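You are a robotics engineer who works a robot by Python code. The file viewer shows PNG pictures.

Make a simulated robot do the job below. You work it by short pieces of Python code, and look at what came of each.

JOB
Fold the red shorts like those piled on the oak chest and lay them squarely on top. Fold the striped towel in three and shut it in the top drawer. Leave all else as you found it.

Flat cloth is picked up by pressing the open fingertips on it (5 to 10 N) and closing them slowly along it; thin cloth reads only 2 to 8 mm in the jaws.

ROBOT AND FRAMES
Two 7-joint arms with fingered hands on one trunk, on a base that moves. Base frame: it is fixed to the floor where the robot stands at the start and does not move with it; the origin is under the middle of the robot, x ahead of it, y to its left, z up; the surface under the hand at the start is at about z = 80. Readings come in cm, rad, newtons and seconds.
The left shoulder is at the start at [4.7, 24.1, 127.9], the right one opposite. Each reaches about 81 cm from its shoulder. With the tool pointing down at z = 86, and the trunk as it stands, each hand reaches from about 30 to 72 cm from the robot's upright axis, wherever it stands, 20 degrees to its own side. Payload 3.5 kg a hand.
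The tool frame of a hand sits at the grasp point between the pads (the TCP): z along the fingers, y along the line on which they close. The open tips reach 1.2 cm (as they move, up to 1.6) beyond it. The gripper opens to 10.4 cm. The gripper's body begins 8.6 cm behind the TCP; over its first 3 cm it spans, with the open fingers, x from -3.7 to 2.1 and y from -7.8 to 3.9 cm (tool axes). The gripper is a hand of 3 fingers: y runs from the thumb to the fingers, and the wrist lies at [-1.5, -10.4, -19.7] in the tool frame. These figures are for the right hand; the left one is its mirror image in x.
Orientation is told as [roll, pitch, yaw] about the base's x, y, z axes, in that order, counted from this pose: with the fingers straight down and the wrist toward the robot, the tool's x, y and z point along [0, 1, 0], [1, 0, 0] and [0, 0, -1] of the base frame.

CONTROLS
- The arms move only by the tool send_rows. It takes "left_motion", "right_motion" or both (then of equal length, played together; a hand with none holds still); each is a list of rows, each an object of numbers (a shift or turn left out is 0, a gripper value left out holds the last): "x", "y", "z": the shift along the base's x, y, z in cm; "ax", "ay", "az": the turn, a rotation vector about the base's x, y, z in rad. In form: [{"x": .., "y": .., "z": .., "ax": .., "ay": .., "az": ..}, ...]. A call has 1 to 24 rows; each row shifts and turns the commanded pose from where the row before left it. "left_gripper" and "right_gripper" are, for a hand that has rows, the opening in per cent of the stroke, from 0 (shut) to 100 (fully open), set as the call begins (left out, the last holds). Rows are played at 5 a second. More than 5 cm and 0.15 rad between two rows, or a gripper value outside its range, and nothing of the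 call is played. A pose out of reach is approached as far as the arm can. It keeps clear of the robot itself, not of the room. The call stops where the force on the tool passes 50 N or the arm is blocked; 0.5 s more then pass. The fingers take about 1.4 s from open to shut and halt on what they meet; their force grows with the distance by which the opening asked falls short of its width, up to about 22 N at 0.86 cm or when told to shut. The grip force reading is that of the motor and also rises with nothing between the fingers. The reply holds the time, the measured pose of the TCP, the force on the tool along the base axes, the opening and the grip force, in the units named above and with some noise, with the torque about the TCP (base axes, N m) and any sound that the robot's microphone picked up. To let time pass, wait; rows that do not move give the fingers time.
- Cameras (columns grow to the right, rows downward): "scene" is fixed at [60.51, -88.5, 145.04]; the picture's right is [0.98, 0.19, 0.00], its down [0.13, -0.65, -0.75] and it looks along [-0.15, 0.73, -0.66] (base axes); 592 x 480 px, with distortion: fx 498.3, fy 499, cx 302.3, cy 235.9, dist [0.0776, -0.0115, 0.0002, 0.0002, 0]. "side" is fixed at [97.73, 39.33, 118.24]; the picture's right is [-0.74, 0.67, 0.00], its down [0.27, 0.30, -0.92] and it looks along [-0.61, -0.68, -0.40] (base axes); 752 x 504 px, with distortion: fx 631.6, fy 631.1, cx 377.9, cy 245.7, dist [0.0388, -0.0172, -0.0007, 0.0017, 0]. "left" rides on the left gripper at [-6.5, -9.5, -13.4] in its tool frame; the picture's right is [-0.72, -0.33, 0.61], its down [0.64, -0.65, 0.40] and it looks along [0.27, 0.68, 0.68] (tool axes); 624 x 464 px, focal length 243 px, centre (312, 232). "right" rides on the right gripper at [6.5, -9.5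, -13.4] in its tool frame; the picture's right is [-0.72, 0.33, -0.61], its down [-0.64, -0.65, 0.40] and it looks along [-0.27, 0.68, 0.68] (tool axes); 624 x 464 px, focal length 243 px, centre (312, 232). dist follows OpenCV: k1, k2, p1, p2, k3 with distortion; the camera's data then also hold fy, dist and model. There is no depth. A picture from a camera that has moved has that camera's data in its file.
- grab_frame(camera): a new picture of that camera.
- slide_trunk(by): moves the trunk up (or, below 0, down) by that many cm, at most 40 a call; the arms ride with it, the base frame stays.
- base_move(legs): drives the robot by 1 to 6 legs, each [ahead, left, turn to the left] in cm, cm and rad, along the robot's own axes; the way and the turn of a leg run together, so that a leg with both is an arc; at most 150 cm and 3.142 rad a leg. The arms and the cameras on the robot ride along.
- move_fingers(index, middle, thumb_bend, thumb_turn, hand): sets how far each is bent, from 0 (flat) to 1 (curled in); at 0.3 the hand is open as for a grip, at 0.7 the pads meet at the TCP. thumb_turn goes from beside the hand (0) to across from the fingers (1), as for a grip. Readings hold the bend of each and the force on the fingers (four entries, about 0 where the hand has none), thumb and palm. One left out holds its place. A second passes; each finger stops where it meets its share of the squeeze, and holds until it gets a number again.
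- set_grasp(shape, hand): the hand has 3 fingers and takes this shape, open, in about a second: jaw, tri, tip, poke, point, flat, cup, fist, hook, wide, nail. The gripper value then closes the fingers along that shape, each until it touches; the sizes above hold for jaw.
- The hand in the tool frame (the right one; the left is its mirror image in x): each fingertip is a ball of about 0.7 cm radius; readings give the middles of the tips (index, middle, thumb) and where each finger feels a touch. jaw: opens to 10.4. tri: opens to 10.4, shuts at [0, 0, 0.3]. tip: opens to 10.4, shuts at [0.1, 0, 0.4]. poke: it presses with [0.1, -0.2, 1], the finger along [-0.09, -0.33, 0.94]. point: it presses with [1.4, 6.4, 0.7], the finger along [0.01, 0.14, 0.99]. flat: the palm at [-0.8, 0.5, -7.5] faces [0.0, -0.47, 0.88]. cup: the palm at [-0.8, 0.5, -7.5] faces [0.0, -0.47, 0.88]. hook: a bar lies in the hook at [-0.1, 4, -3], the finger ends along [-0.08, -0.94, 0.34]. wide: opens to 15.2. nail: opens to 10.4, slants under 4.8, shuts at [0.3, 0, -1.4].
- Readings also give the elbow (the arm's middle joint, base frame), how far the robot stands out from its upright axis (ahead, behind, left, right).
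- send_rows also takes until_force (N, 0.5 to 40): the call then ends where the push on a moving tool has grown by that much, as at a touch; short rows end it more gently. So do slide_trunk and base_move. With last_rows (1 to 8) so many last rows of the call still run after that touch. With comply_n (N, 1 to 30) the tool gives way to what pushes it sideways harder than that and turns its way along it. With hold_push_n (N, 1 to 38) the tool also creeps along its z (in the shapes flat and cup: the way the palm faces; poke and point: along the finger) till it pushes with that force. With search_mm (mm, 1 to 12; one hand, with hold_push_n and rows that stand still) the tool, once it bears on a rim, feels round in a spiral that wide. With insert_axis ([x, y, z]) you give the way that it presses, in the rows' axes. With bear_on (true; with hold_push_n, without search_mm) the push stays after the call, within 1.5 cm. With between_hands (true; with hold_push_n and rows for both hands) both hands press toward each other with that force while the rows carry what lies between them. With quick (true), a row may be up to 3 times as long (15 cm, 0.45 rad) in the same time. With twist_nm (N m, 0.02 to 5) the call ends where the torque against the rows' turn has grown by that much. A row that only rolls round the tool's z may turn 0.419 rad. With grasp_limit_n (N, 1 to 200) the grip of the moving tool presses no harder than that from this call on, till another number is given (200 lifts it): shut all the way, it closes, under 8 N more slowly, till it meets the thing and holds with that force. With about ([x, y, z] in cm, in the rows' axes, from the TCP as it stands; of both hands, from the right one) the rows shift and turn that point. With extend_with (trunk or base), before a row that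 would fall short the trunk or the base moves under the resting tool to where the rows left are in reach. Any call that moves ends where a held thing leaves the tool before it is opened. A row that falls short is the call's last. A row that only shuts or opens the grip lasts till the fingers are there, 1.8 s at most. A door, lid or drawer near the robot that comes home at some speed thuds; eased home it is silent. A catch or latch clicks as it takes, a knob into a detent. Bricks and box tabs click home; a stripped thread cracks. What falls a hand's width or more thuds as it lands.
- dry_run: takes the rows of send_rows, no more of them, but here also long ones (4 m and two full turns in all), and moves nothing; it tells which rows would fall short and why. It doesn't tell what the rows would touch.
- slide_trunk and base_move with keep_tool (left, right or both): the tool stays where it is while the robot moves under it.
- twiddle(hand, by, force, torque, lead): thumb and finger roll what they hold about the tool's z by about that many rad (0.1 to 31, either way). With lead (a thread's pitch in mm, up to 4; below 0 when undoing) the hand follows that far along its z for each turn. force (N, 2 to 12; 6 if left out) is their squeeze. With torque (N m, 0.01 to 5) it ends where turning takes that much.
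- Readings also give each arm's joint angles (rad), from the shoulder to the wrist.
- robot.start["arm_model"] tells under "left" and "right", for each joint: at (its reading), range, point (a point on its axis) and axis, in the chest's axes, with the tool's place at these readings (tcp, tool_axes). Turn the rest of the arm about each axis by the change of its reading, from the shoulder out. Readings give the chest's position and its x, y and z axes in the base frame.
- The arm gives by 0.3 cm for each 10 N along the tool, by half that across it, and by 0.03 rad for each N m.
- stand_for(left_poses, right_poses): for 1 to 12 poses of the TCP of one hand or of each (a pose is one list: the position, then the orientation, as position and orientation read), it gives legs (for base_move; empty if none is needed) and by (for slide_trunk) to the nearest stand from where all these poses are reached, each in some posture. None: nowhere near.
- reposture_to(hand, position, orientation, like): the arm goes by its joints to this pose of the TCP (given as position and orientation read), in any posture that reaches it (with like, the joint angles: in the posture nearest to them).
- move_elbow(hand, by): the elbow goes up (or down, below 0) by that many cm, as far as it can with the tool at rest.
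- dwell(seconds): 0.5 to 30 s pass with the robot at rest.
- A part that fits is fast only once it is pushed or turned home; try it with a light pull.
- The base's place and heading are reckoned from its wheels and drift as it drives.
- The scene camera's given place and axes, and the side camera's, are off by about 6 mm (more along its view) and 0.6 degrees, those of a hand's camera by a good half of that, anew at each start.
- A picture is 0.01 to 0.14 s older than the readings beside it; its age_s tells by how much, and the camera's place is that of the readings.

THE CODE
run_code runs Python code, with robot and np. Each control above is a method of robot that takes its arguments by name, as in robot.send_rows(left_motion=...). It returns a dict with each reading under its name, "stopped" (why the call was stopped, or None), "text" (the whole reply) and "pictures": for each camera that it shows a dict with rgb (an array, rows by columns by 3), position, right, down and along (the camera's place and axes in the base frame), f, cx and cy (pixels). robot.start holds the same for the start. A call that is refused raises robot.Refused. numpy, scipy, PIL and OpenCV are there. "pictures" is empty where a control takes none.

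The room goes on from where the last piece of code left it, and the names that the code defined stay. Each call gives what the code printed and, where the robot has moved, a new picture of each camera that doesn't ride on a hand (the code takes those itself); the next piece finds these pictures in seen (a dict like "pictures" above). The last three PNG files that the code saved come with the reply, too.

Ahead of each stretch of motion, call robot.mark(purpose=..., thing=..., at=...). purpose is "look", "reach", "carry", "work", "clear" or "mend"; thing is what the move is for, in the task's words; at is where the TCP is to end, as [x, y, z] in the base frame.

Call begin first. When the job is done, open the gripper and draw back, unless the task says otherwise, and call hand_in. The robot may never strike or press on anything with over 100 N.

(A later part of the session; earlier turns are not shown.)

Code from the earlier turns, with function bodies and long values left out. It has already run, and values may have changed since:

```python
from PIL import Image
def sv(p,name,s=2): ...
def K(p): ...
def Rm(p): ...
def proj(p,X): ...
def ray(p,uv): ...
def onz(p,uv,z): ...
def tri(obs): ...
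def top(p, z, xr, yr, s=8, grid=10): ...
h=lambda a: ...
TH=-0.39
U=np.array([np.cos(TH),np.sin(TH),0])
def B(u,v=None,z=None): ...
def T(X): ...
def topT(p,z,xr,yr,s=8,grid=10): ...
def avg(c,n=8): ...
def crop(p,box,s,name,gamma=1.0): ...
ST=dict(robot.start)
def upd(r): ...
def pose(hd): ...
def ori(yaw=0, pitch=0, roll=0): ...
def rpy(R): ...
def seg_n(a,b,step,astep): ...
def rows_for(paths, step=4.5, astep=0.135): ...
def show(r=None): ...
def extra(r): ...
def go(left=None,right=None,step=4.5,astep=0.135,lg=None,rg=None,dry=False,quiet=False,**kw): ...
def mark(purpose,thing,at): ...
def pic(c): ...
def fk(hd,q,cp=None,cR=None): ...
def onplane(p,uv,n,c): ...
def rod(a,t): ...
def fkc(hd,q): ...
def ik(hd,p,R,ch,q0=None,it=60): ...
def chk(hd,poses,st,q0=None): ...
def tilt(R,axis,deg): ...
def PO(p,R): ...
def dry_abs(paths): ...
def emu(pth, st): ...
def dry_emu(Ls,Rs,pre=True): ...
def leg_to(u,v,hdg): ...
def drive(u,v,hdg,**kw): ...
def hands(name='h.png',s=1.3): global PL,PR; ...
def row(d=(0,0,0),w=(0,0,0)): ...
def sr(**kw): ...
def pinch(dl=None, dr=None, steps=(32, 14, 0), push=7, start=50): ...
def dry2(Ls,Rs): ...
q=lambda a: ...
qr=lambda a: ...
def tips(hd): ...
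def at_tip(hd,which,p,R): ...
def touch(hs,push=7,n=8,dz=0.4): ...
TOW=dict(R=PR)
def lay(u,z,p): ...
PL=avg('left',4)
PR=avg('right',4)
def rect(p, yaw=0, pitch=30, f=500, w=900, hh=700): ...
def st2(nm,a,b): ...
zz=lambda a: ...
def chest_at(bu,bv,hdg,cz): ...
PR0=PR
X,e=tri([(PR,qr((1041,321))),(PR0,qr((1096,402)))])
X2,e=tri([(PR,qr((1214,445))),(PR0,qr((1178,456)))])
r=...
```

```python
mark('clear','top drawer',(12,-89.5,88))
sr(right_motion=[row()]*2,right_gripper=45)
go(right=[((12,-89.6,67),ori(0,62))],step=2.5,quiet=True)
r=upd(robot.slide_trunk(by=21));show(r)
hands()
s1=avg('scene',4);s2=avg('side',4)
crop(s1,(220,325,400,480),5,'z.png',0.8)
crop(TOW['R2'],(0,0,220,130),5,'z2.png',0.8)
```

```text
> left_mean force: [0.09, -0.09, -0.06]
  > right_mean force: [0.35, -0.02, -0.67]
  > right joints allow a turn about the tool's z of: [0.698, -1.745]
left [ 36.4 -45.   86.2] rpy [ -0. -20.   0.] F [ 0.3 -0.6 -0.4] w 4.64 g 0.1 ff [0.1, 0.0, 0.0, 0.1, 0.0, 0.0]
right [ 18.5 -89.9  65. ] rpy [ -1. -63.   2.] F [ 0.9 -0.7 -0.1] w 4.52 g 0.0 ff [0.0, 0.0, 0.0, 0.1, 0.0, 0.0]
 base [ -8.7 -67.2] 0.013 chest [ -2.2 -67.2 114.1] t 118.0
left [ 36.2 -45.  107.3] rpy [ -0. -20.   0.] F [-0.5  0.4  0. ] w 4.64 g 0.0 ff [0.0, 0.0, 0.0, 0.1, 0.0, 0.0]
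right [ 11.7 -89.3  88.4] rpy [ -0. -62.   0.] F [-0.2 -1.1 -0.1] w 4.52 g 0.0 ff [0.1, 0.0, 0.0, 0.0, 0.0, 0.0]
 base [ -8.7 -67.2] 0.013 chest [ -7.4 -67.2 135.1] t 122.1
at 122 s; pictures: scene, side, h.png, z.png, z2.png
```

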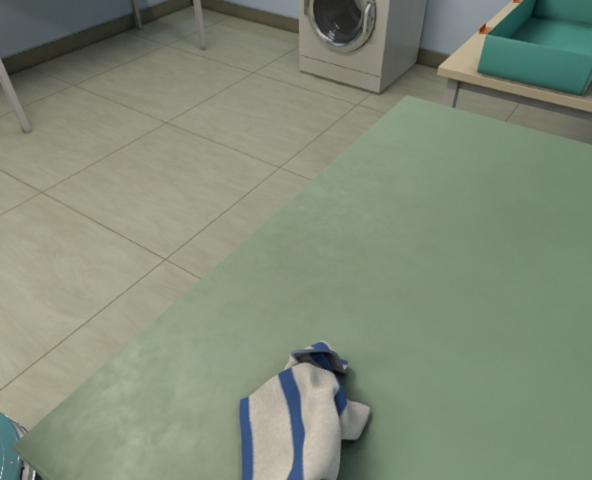

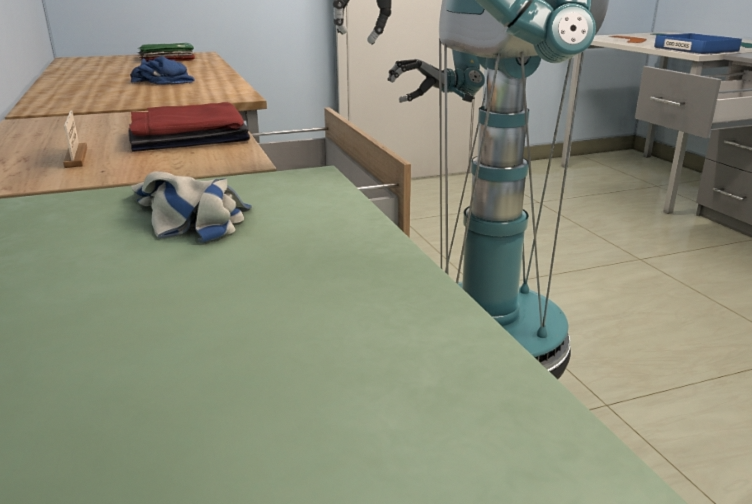

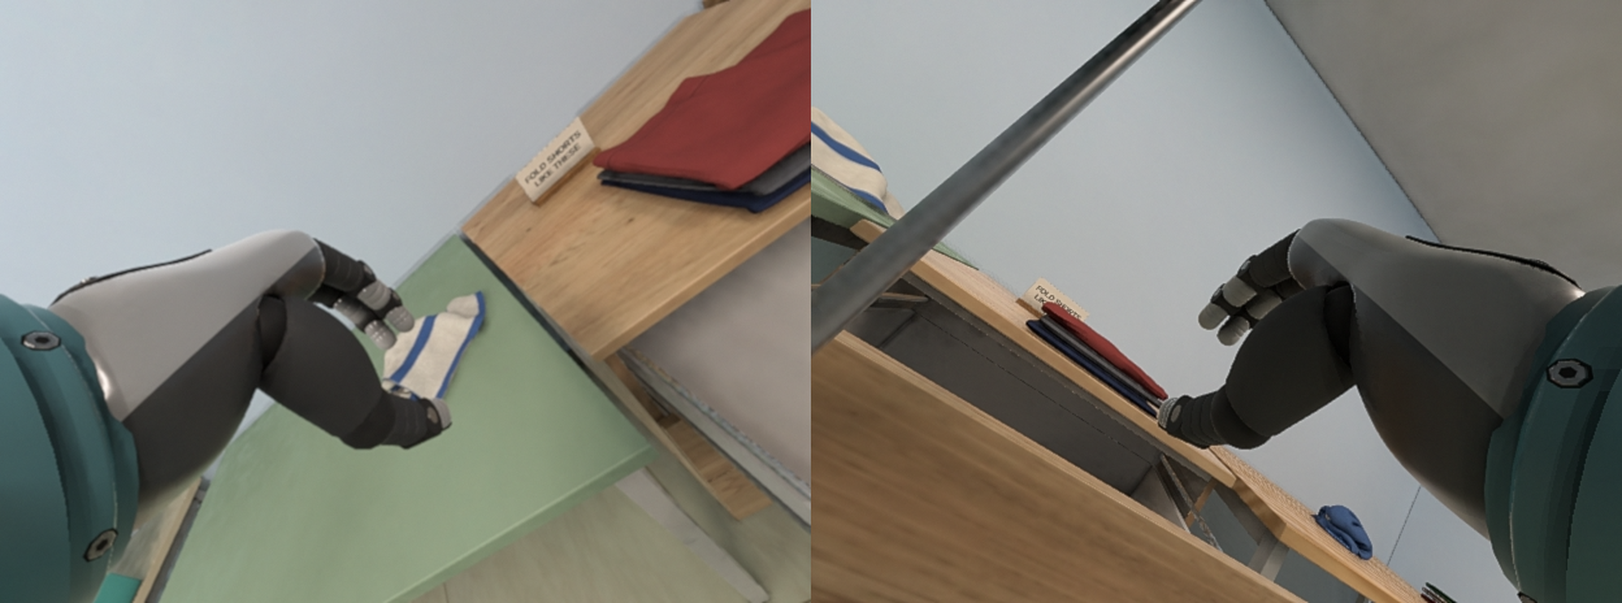

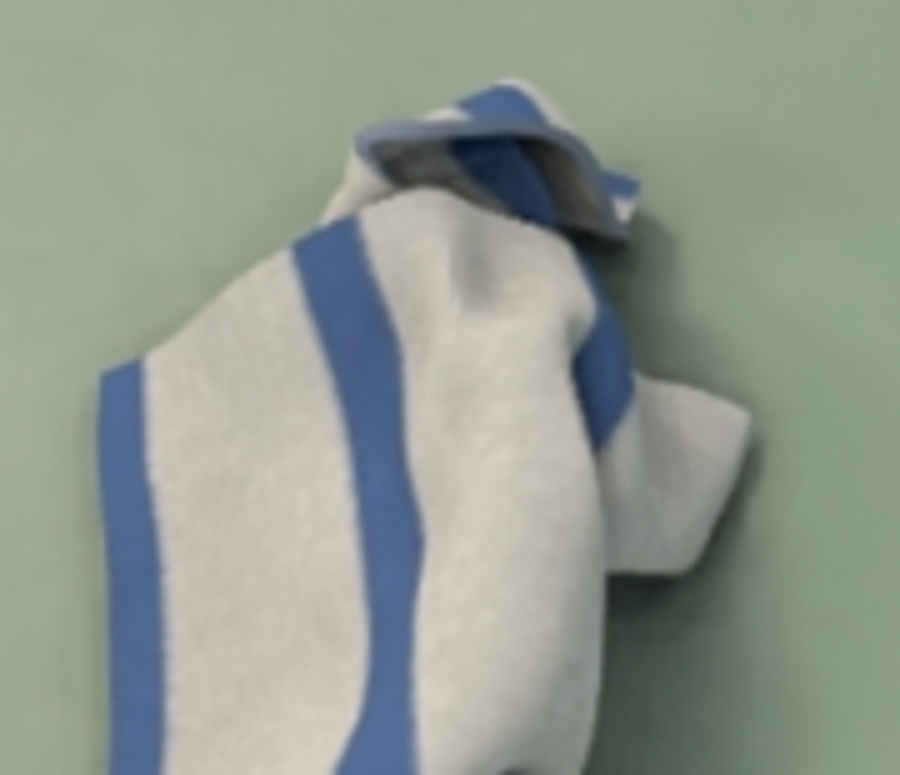

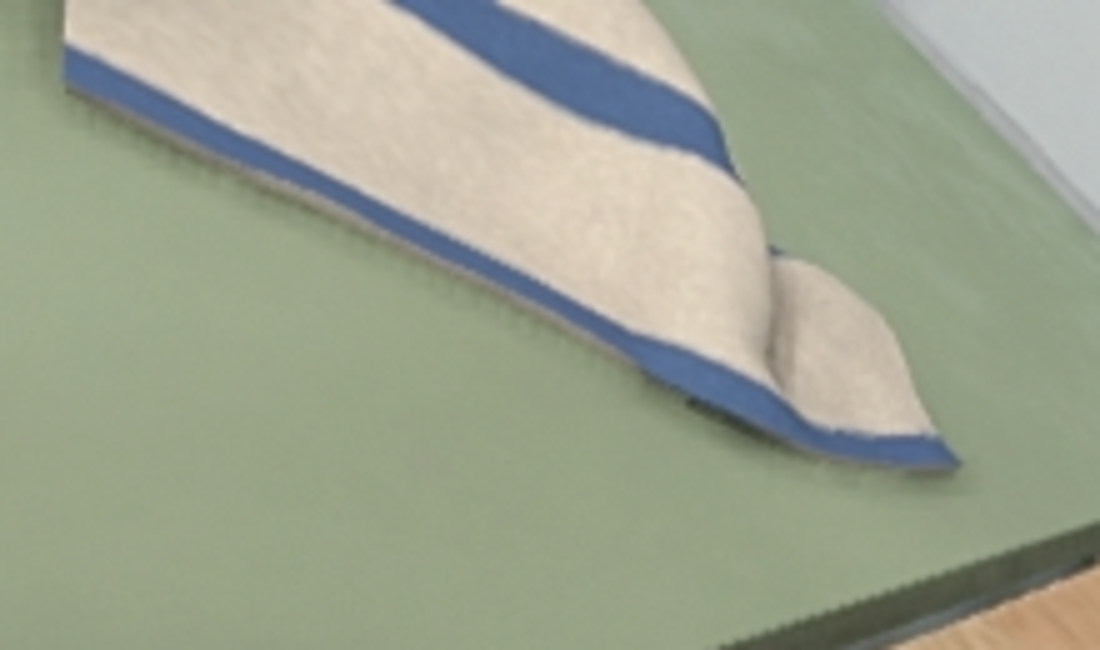

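```python
X,e=tri([(TOW['R2'],(66/5,88/5)),(PL,q((438,401)))]);print('A',T(X).round(1),e)
X,e=tri([(s1,(220+101/5,325+373/5)),(s2,(120+1185/9,160+415/9))]);print('A fixed cams',T(X).round(1),e)
X,e=tri([(TOW['R2'],(958/5,466/5)),(PL,q((483,292))),(TOW['L2'],q((412,264)))]);print('B',T(X).round(1),e)
print(T(onz(TOW['R2'],[(66/5,88/5),(958/5,466/5),(640/5,360/5),(815/5,452/5)],81)).round(1))
ims=[topT(p,82,(52,96),(-56,-12),14,5) for p in [TOW['R2'],PL,s1]]
Image.fromarray((255*(np.hstack(ims)/255.)**0.8).astype(np.uint8)).save('t.png')
```

```text
A [ 59.9 -30.7  81.1] [0.47624234445649516, 0.47624234445650143]
A fixed cams [ 61.4 -32.2  80.4] [0.022495431491376675, 0.022495431491363578]
B [ 78.3 -46.8  80.8] [0.05778264335501099, 0.16076641606399986, 0.1552449172369743]
[[ 59.3 -30.9  81. ]
 [ 78.1 -47.   81. ]
 [ 68.  -40.8  81. ]
 [ 71.3 -45.3  81. ]]
at 122 s; pictures: t.png
```

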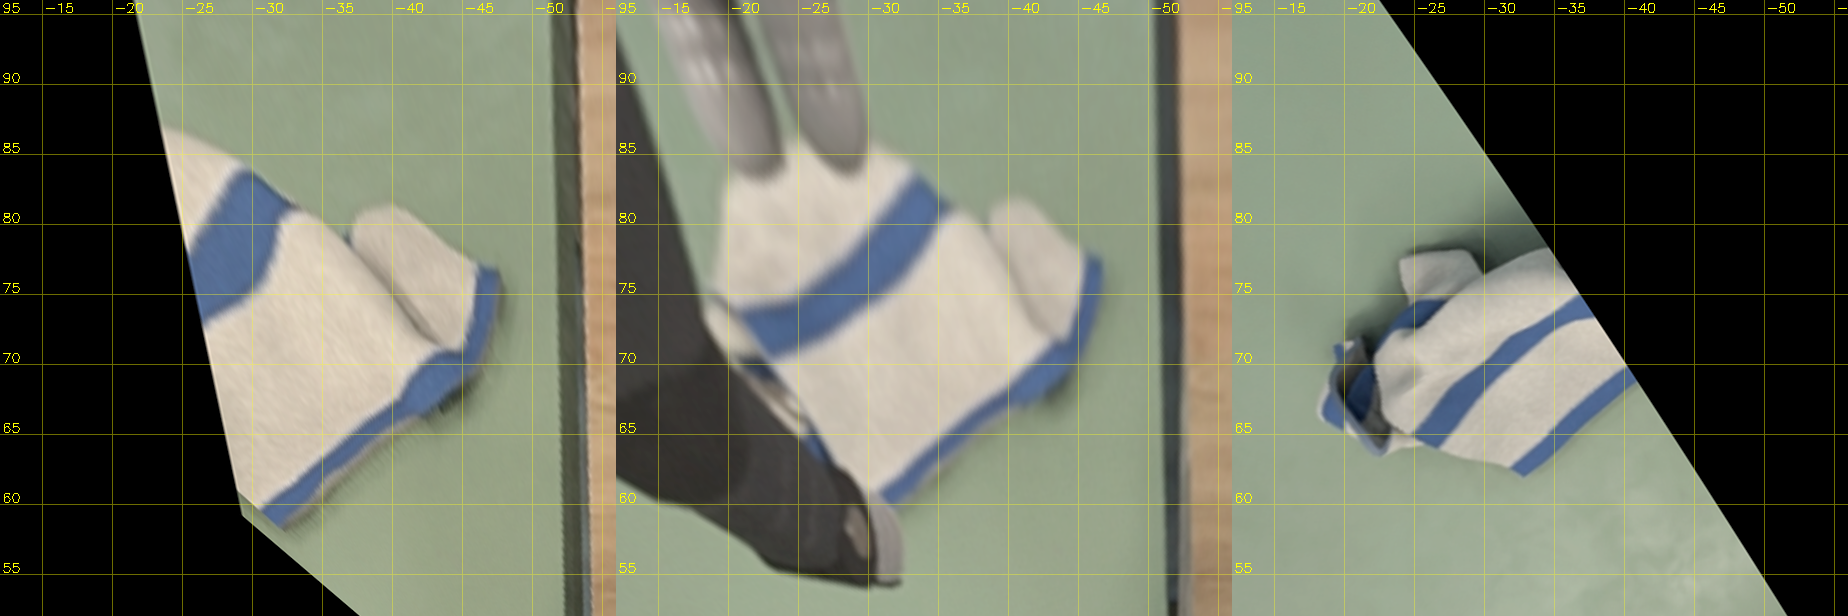

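```python
def legs_to(pts):
    sv_=ST['robot x, y, heading'];L=[]
    for u,v,hg in pts:
        L.append(leg_to(u,v,hg));p=B(u,v,0);ST['robot x, y, heading']=[p[0],p[1],TH+np.radians(hg)]
    ST['robot x, y, heading']=sv_;return L
st=(19,-26,10,ST['chest position'][2])
eL=emu([((62.5,-30.5,106),ori(28))],st)[0];eR=emu([((76.5,-45,106),ori(70))],st)[0]
print(T(eL[0]),T(eR[0]))
kw=dict(left=[((37,-55,107),ori(4,14)),(T(eL[0]),eL[1])],right=[((32,-96,98),ori(20,35)),(T(eR[0]),eR[1])])
r=go(**kw,dry=True)
st=(19,-26,10,122)
chk('left',[((62.5,-30.5,81),ori(28))],st);chk('right',[((76.5,-45,81),ori(70))],st);
```

```text
[ 33.52345698 -78.6036589  106.        ] [ 45.0091488  -95.16653556 106.        ]
13 rows; every row is in reach
left fingertips at the last pose, as now bent (base frame): [[4.1, -86.3, 105.8], [4.2, -84.6, 105.7], [-2.0, -85.3, 105.8]]
right fingertips at the last pose, as now bent (base frame): [[7.4, -102.9, 105.7], [8.4, -104.2, 105.7], [2.9, -107.1, 105.8]]
  left [ 62. -30.  81.] err 0.0 sw 50.2 q [ 0.53 -0.38 -1.02  1.26 -0.47 -1.65  1.31] elb [ 35. -12.  97.] wr [ 53. -34. 101.]
  right [ 76. -45.  81.] err 0.0 sw 50.2 q [ 0.63  0.54 -0.27  1.27  1.14 -1.32 -1.02] elb [ 47. -61. 100.] wr [ 74. -55. 101.]
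at 122 s; pictures: scene, side
```

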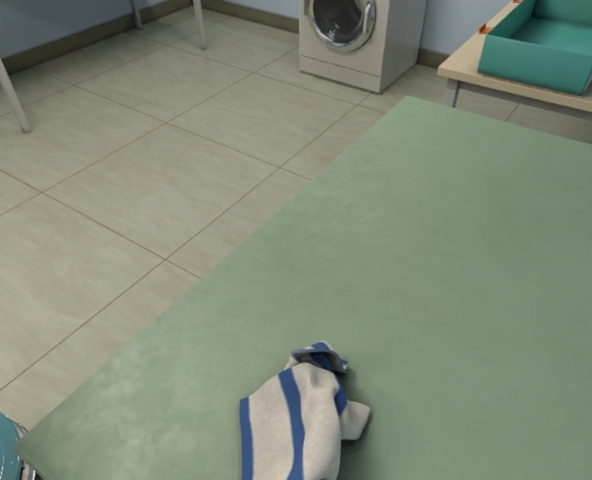

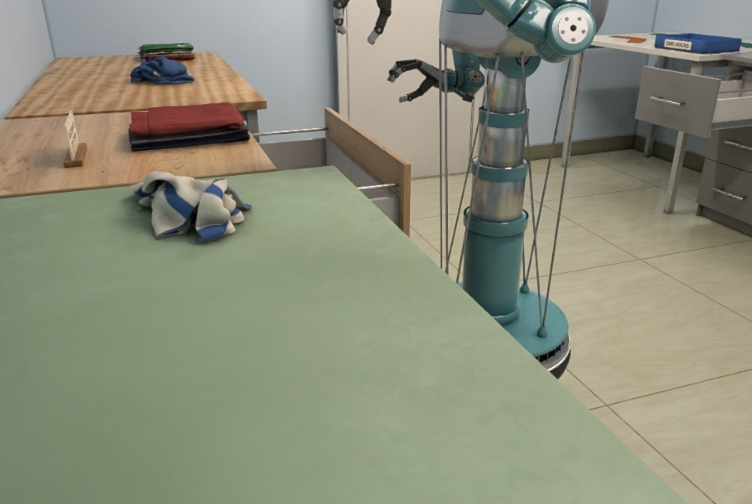

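```python
st=(18,-28,1,ST['chest position'][2])
eL=emu([((62.5,-30.5,106),ori(25))],st)[0];eR=emu([((76.5,-45,106),ori(68))],st)[0]
kw=dict(left=[((37,-55,107),ori(8,12)),(T(eL[0]),eL[1])],right=[((32,-94,98),ori(22,35)),(T(eR[0]),eR[1])])
r=go(**kw,dry=True)
if 'every row' in r['text']:
    mark('reach','striped towel',(76.5,-45,94))
    go(**kw,lg=38,rg=38,quiet=True)
    DR=(pic('left'),pic('right'))
    sv(np.hstack([DR[0]['rgb'],DR[1]['rgb']]),'d.png',1.3)
    r=upd(robot.base_move(legs=legs_to([(-4,-36,1),(18,-28,1)])));extra(r);show(r)
    H0=(pic('left'),pic('right'))
    if not r['stopped']:
        r=upd(robot.slide_trunk(by=-13));show(r)
hands()
ims=[topT(p,81,(52,92),(-56,-16),16,5) for p in [PL,PR]]
Image.fromarray((255*(np.hstack(ims)/255.)**0.8).astype(np.uint8)).save('t.png')
```

```text
14 rows; every row is in reach
left fingertips at the last pose, as now bent (base frame): [[9.6, -78.7, 105.7], [9.5, -77.0, 105.6], [3.5, -78.4, 105.7]]
right fingertips at the last pose, as now bent (base frame): [[15.6, -94.5, 105.7], [16.8, -95.7, 105.7], [11.7, -99.2, 105.8]]
left [ 62.3 -30.8 106. ] rpy [-0.  0. 25.] F [-0.8 -0.7 -0.5] w 4.07 g 0.0 ff [0.1, 0.0, 0.0, 0.1, 0.0, 0.0]
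right [ 76.2 -45.3 106. ] rpy [-0.  0. 68.] F [ 0.6 -0.5 -0.2] w 3.99 g 0.0 ff [0.0, 0.0, 0.0, 0.0, 0.1, 0.0]
 base [ 17.7 -28.2] 0.014 chest [ 19.1 -28.5 135.2] t 129.5
left [ 62.4 -30.8  92. ] rpy [ 1.  1. 25.] F [0.4 0.6 0.3] w 4.07 g 0.0 ff [0.0, 0.1, 0.1, 0.0, 0.1, 0.1]
right [ 76.2 -45.3  93.2] rpy [-0.  0. 68.] F [-0.3  1.1  0. ] w 3.99 g 0.0 ff [0.1, 0.1, 0.0, 0.0, 0.1, 0.0]
 base [ 17.8 -28.2] 0.014 chest [ 21.7 -28.5 122.1] t 131.7
at 132 s; pictures: scene, side, d.png, h.png, t.png
```

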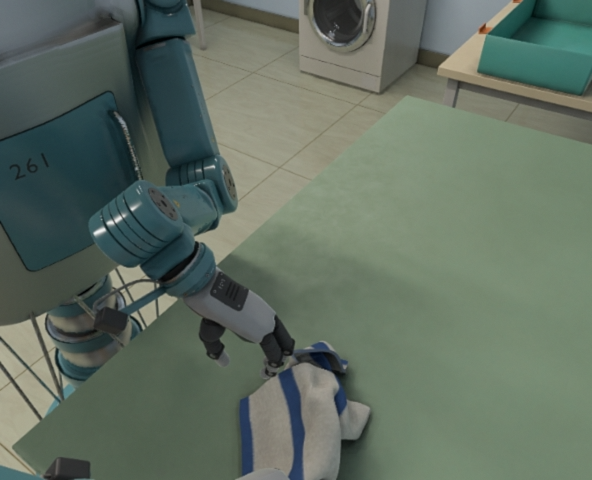

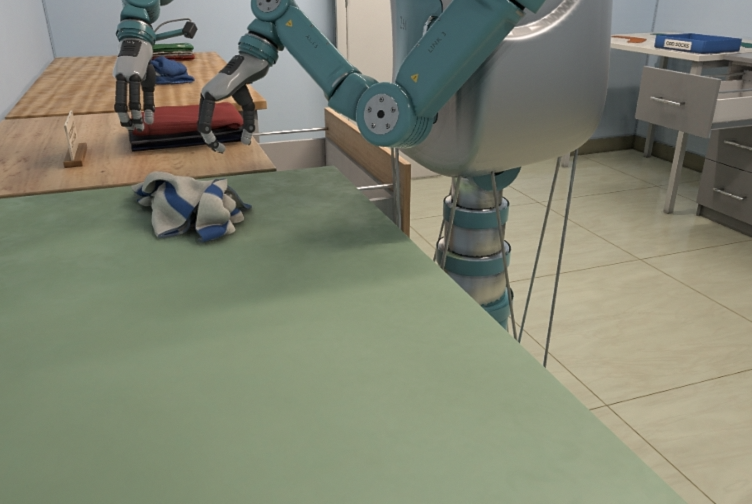

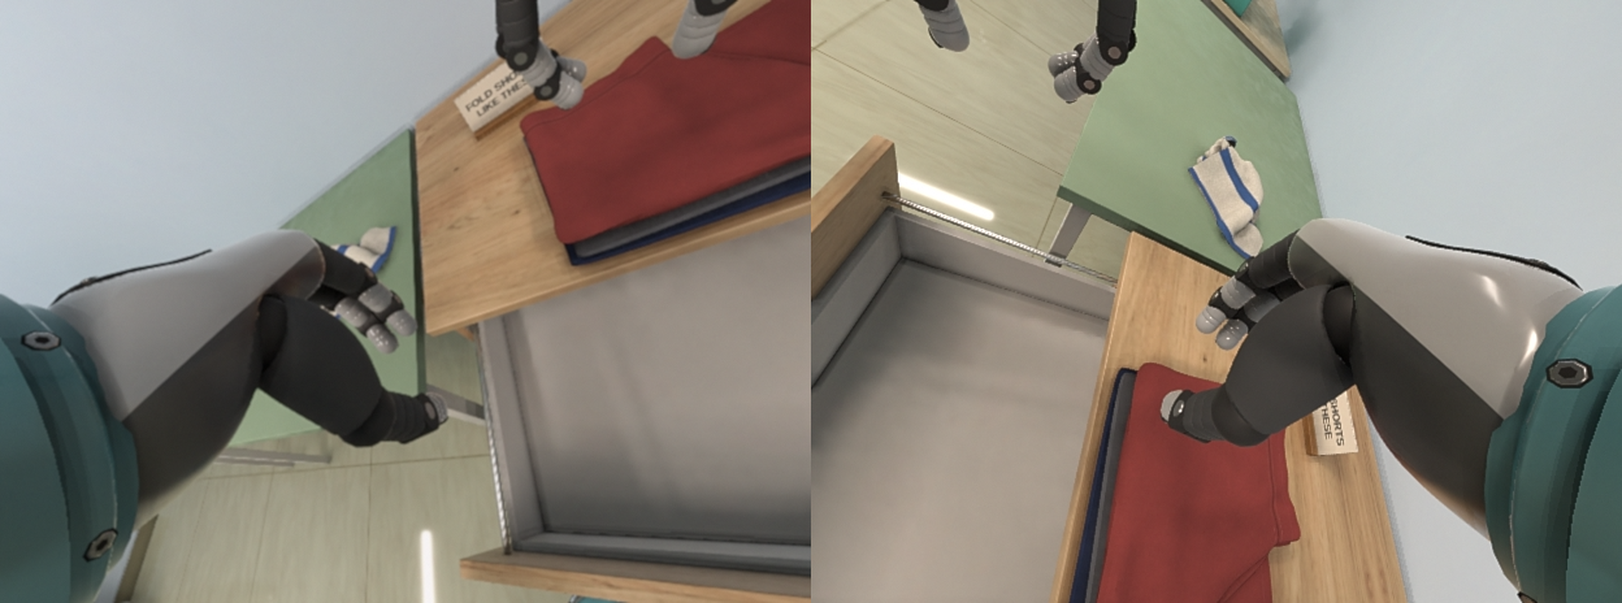

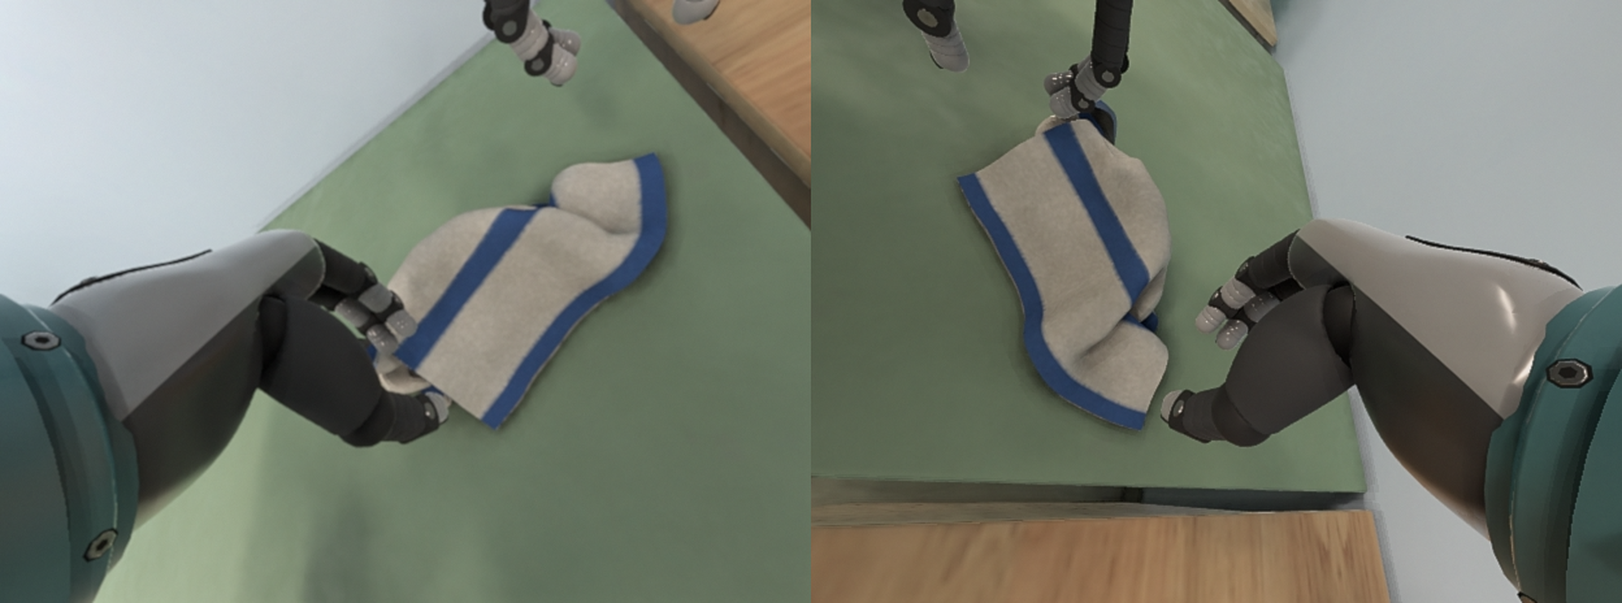

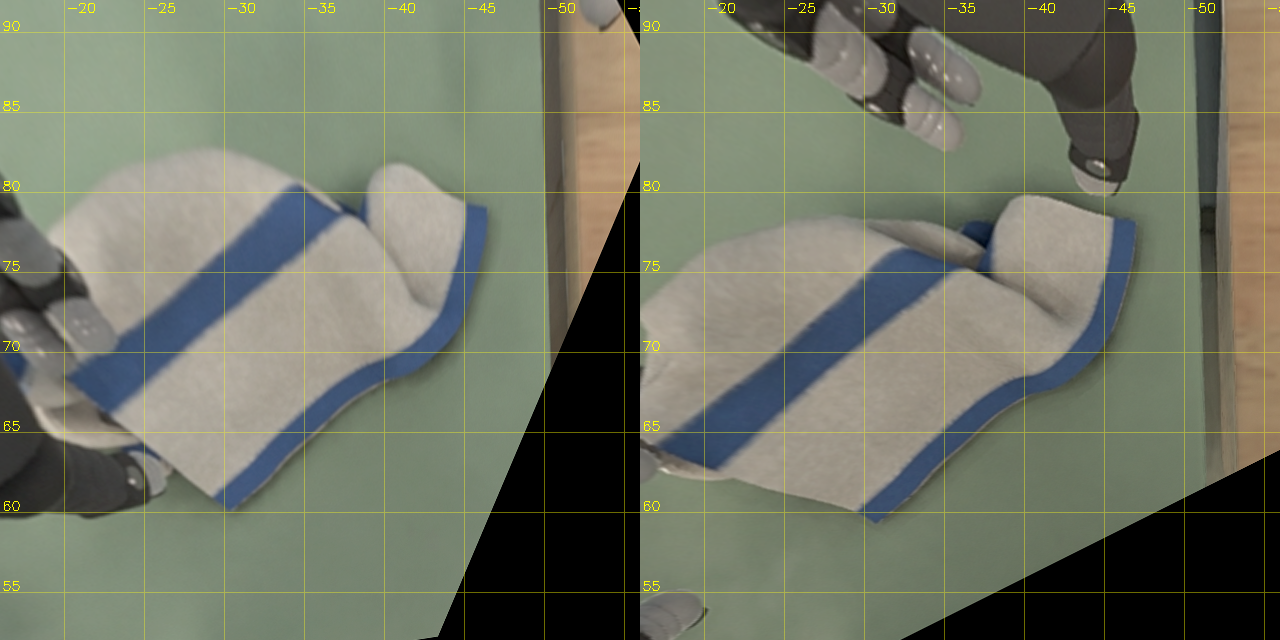

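```python
def st3(nm,a,b):
    X,e=tri([(PL,q(a)),(PR,qr(b))]);print(nm,T(X).round(1),np.round(e,2));return T(X)
st3('A',(497,430),(957,179));st3('A in',(481,420),(975,174));st3('B',(655,153),(1143,429));st3('B in',(633,156),(1146,414))
st3('stripe2 L near',(414,372),(1043,135));st3('stripe2 L far',(395,356),(1069,121))
st3('B flap top',(570,168),(1166,350))
crop(PL,(260,220,460,360),6,'z.png',0.8)
crop(pic('side'),(125,160,275,250),8,'z2.png',0.8)
```

```text
A [ 59.7 -31.1  81.6] [0.33 0.33]
A in [ 60.5 -30.   81.8] [0.33 0.33]
B [ 78.6 -46.6  80.9] [0.3 0.3]
B in [ 78.6 -45.4  81.5] [0.5 0.5]
stripe2 L near [ 63.7 -27.2  86.5] [0.33 0.33]
stripe2 L far [ 64.8 -26.4  88.2] [0.08 0.08]
B flap top [ 77.9 -41.   84.4] [0.17 0.17]
at 132 s; pictures: z.png, z2.png
```

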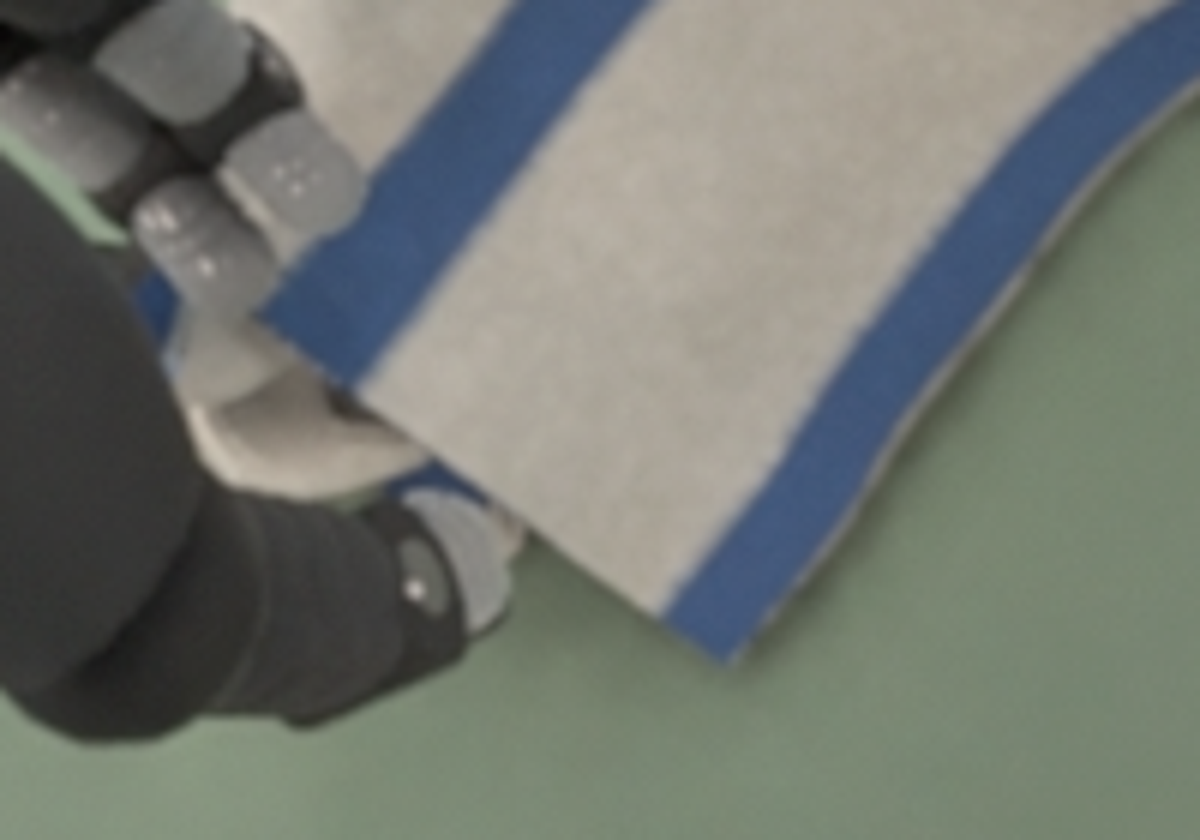

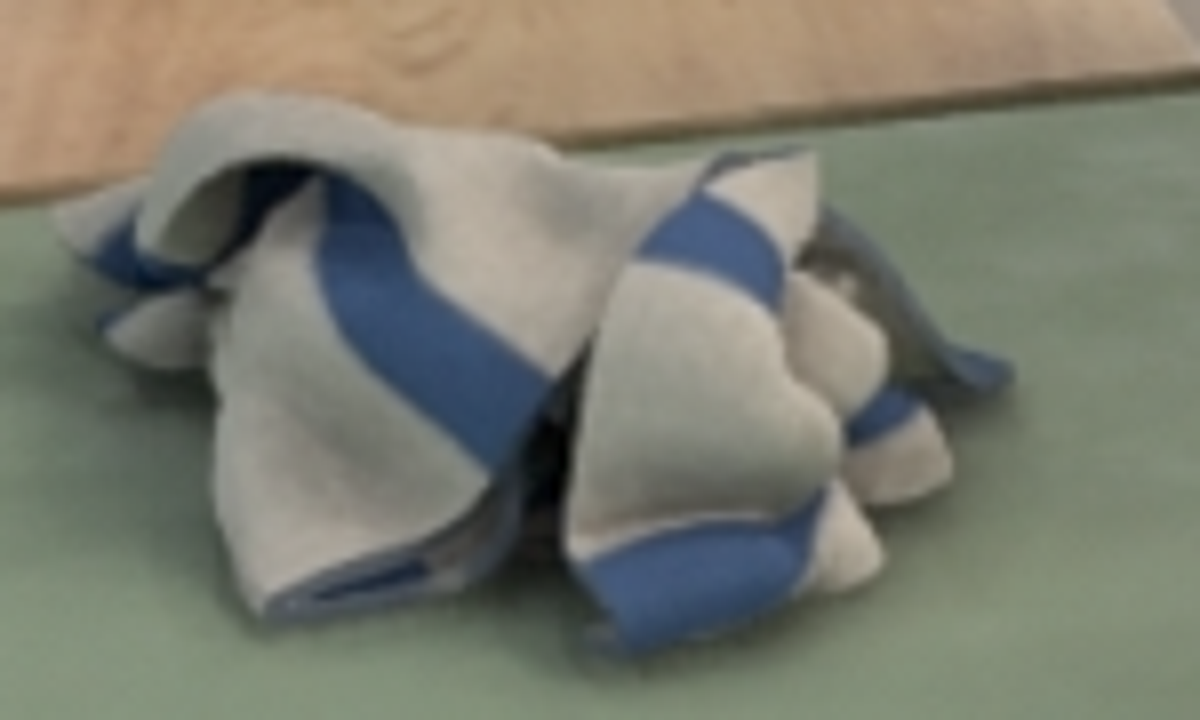

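```python
kw=dict(left=[((61.8,-32.1,87),ori(40)),((62.0,-32.0,82.8),ori(40))],right=[((76.4,-45.3,87.5),ori(75)),((76.5,-45.1,82.8),ori(75))])
r=go(**kw,dry=True)
if 'every row' in r['text']:
    mark('reach','striped towel',(76.5,-45.1,81.4))
    go(**kw,lg=30,rg=32,step=2,quiet=True)
    touch(('left','right'),7)
hands(s=1.5)
```

```text
4 rows; left hand would fall short: row 1, 2 (row 1: the arm would meet the robot's body; short by 1.7 cm and 0.087 rad; another posture of the arm reaches the last pose; with extend_with the robot looks for a place from which the rows are in reach)
left fingertips at the last pose, as now bent (base frame): [[47.9, -52.9, 82.1], [47.3, -51.3, 82.1], [42.5, -54.0, 82.2]]
right fingertips at the last pose, as now bent (base frame): [[54.7, -68.3, 82.3], [56.1, -69.3, 82.3], [51.9, -73.0, 82.4]]
at 132 s; pictures: scene, side, h.png
```

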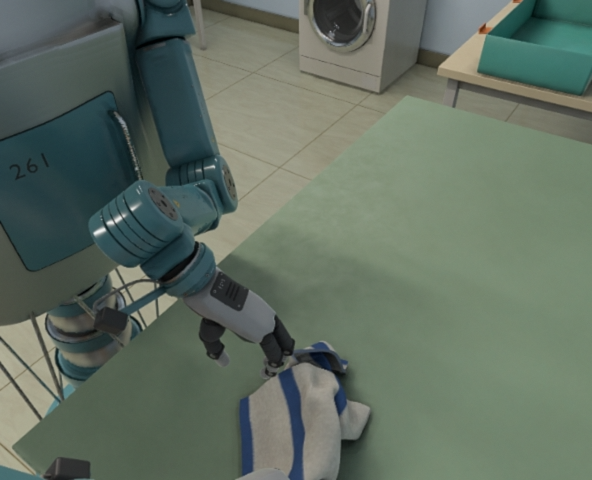

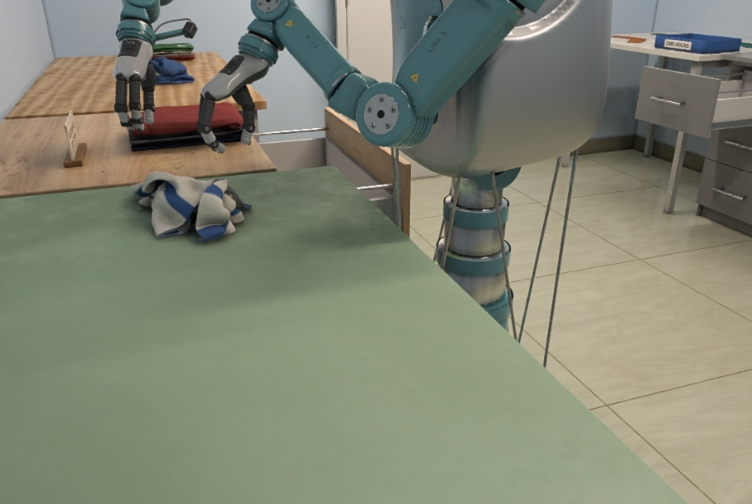

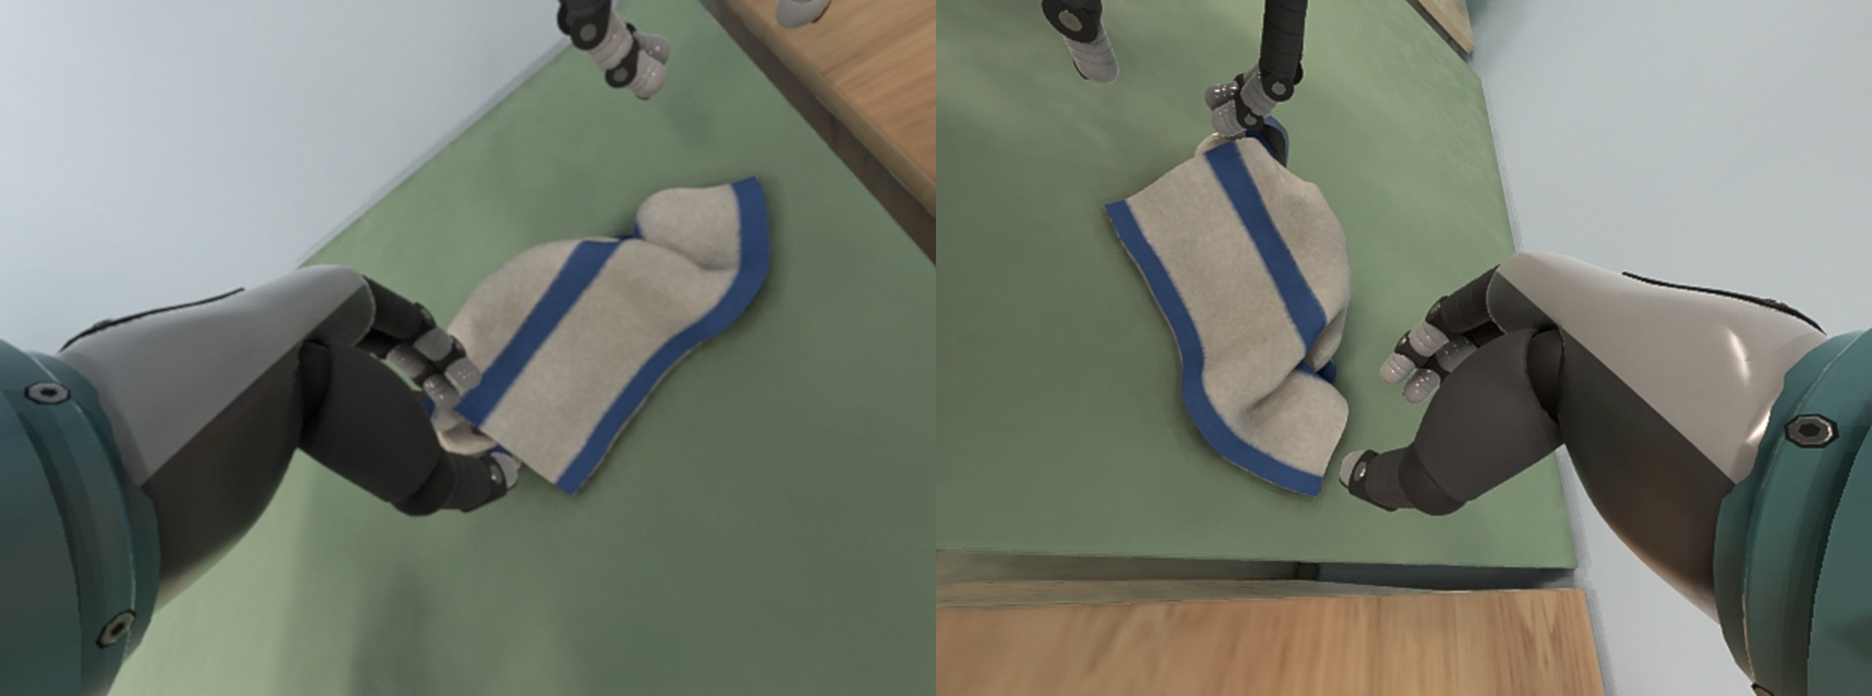

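```python
print(T(ST['left_elbow']),ST['left_joint angles'])
for yw in (32,26,20):
    r=go(left=[((61.8,-31.8,87),ori(yw)),((62.0,-31.7,81),ori(yw))],dry=True)
```

```text
[ 39.66000764 -13.41939991  98.24      ] [0.644, -0.244, -0.866, 1.681, -0.387, -2.014, 1.101]
4 rows; every row is in reach
left fingertips at the last pose, as now bent (base frame): [[48.0, -53.0, 80.3], [47.6, -51.4, 80.3], [42.5, -53.4, 80.4]]
4 rows; every row is in reach
left fingertips at the last pose, as now bent (base frame): [[48.0, -53.3, 80.3], [47.8, -51.6, 80.3], [42.5, -53.1, 80.4]]
4 rows; every row is in reach
left fingertips at the last pose, as now bent (base frame): [[47.9, -53.6, 80.3], [47.9, -51.9, 80.3], [42.5, -52.8, 80.4]]
at 132 s; pictures: scene, side
```

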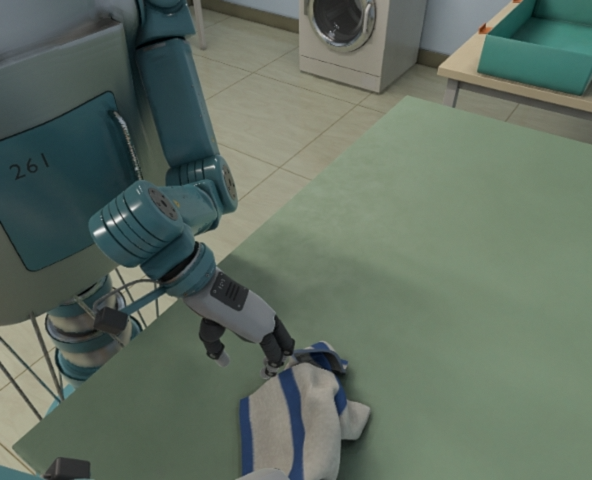

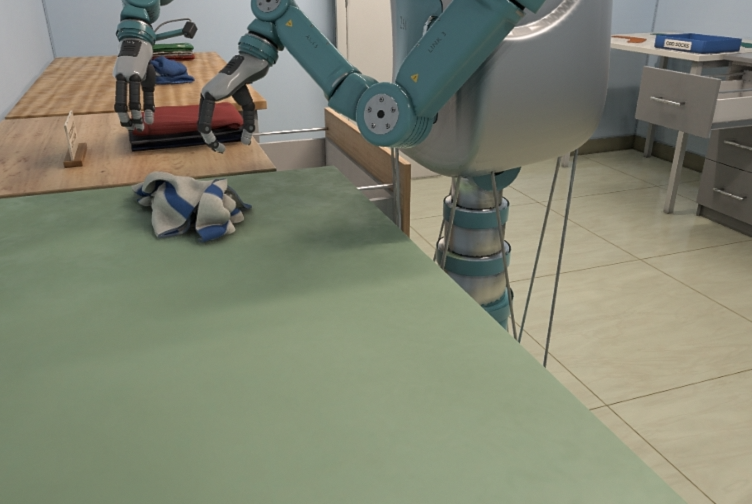

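```python
kw=dict(left=[((61.8,-31.9,87),ori(30)),((61.9,-31.7,82.8),ori(31))],right=[((76.4,-45.3,87.5),ori(75)),((76.5,-45.1,82.8),ori(75))])
r=go(**kw,dry=True)
if 'every row' in r['text']:
    mark('reach','striped towel',(76.5,-45.1,81.4))
    go(**kw,lg=30,rg=32,step=2,quiet=True)
    touch(('left','right'),7)
hands(s=1.5)
```

```text
4 rows; every row is in reach
left fingertips at the last pose, as now bent (base frame): [[47.9, -53.1, 82.1], [47.6, -51.4, 82.1], [42.4, -53.3, 82.2]]
right fingertips at the last pose, as now bent (base frame): [[54.7, -68.3, 82.3], [56.1, -69.3, 82.3], [51.9, -73.0, 82.4]]
left [ 62.  -31.7  81.4] rpy [-0. -0. 31.] F [-0.6  0.9  7.6] w 3.07 g 0.2 ff [0.0, 0.0, 0.0, 0.0, 0.0, 0.0]
right [ 76.6 -44.9  81.4] rpy [ 0. -0. 75.] F [-2.1  0.   7.8] w 3.16 g 0.0 ff [0.1, 0.1, 0.0, 0.0, 0.0, 0.0]
 base [ 17.8 -28.2] 0.014 chest [ 21.5 -28.4 122.1] t 136.3
at 136 s; pictures: scene, side, h.png
```

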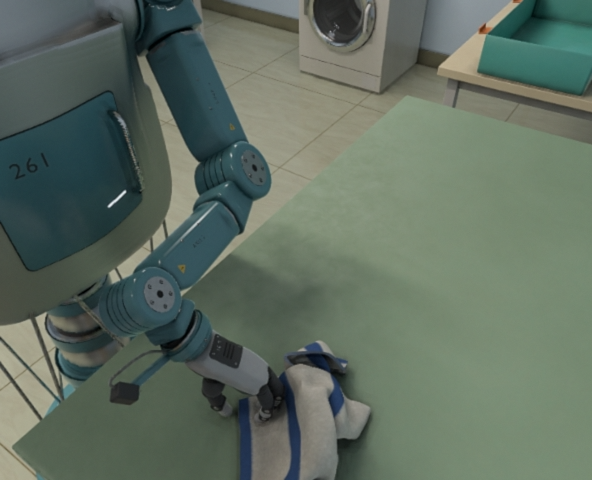

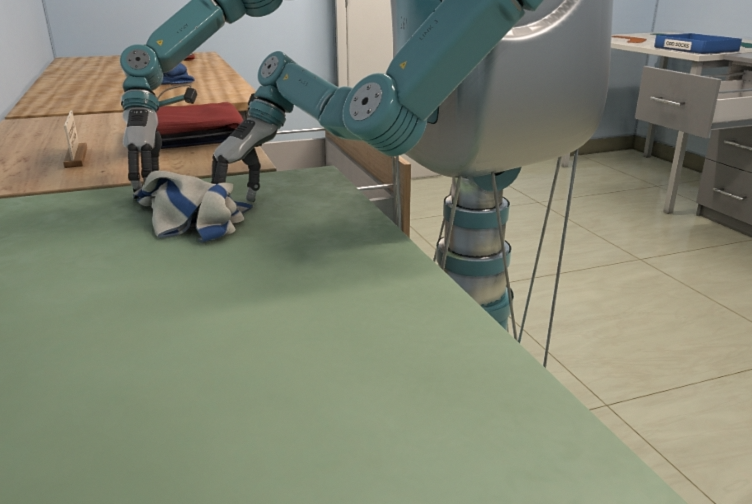

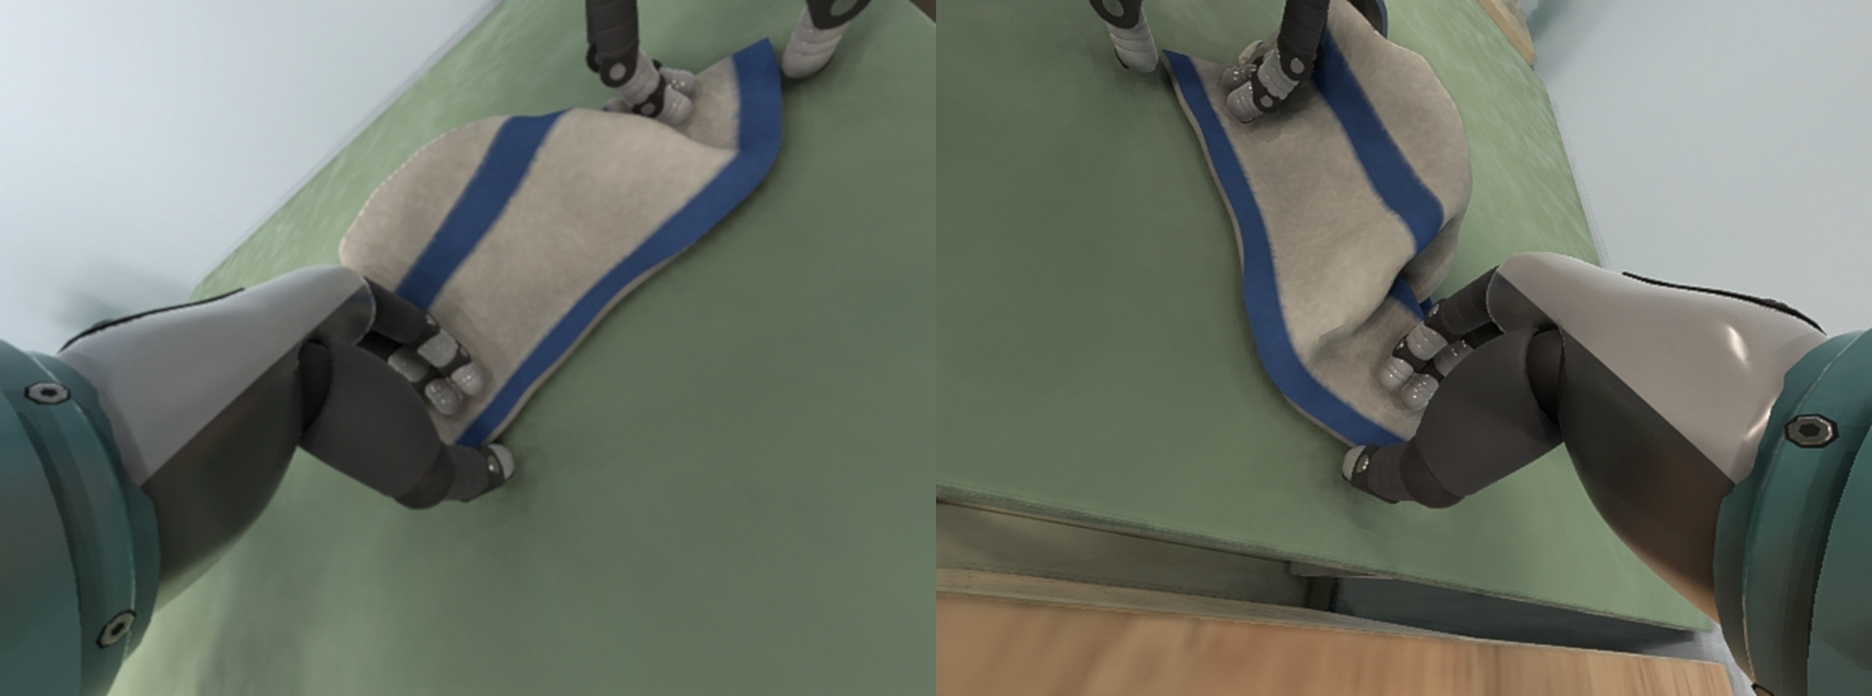

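```python
pinch((0,0,0),(0,0,0),steps=(18,0),push=7,start=31)
hands(s=1.5)
```

```text
left [ 61.9 -31.8  81.2] rpy [-0.  0. 31.] F [0.8 0.6 7.5] w 0.38 g 21.7 ff [0.1, 0.0, 0.1, 0.1, 0.0, 0.1]
right [ 76.5 -44.9  81.2] rpy [-0. -0. 75.] F [0.1 0.8 7.9] w 0.88 g 21.5 ff [0.1, 0.0, 0.0, 0.0, 0.1, 0.0]
 base [ 17.8 -28.2] 0.014 chest [ 21.6 -28.4 122.1] t 139.7
at 140 s; pictures: scene, side, h.png
```

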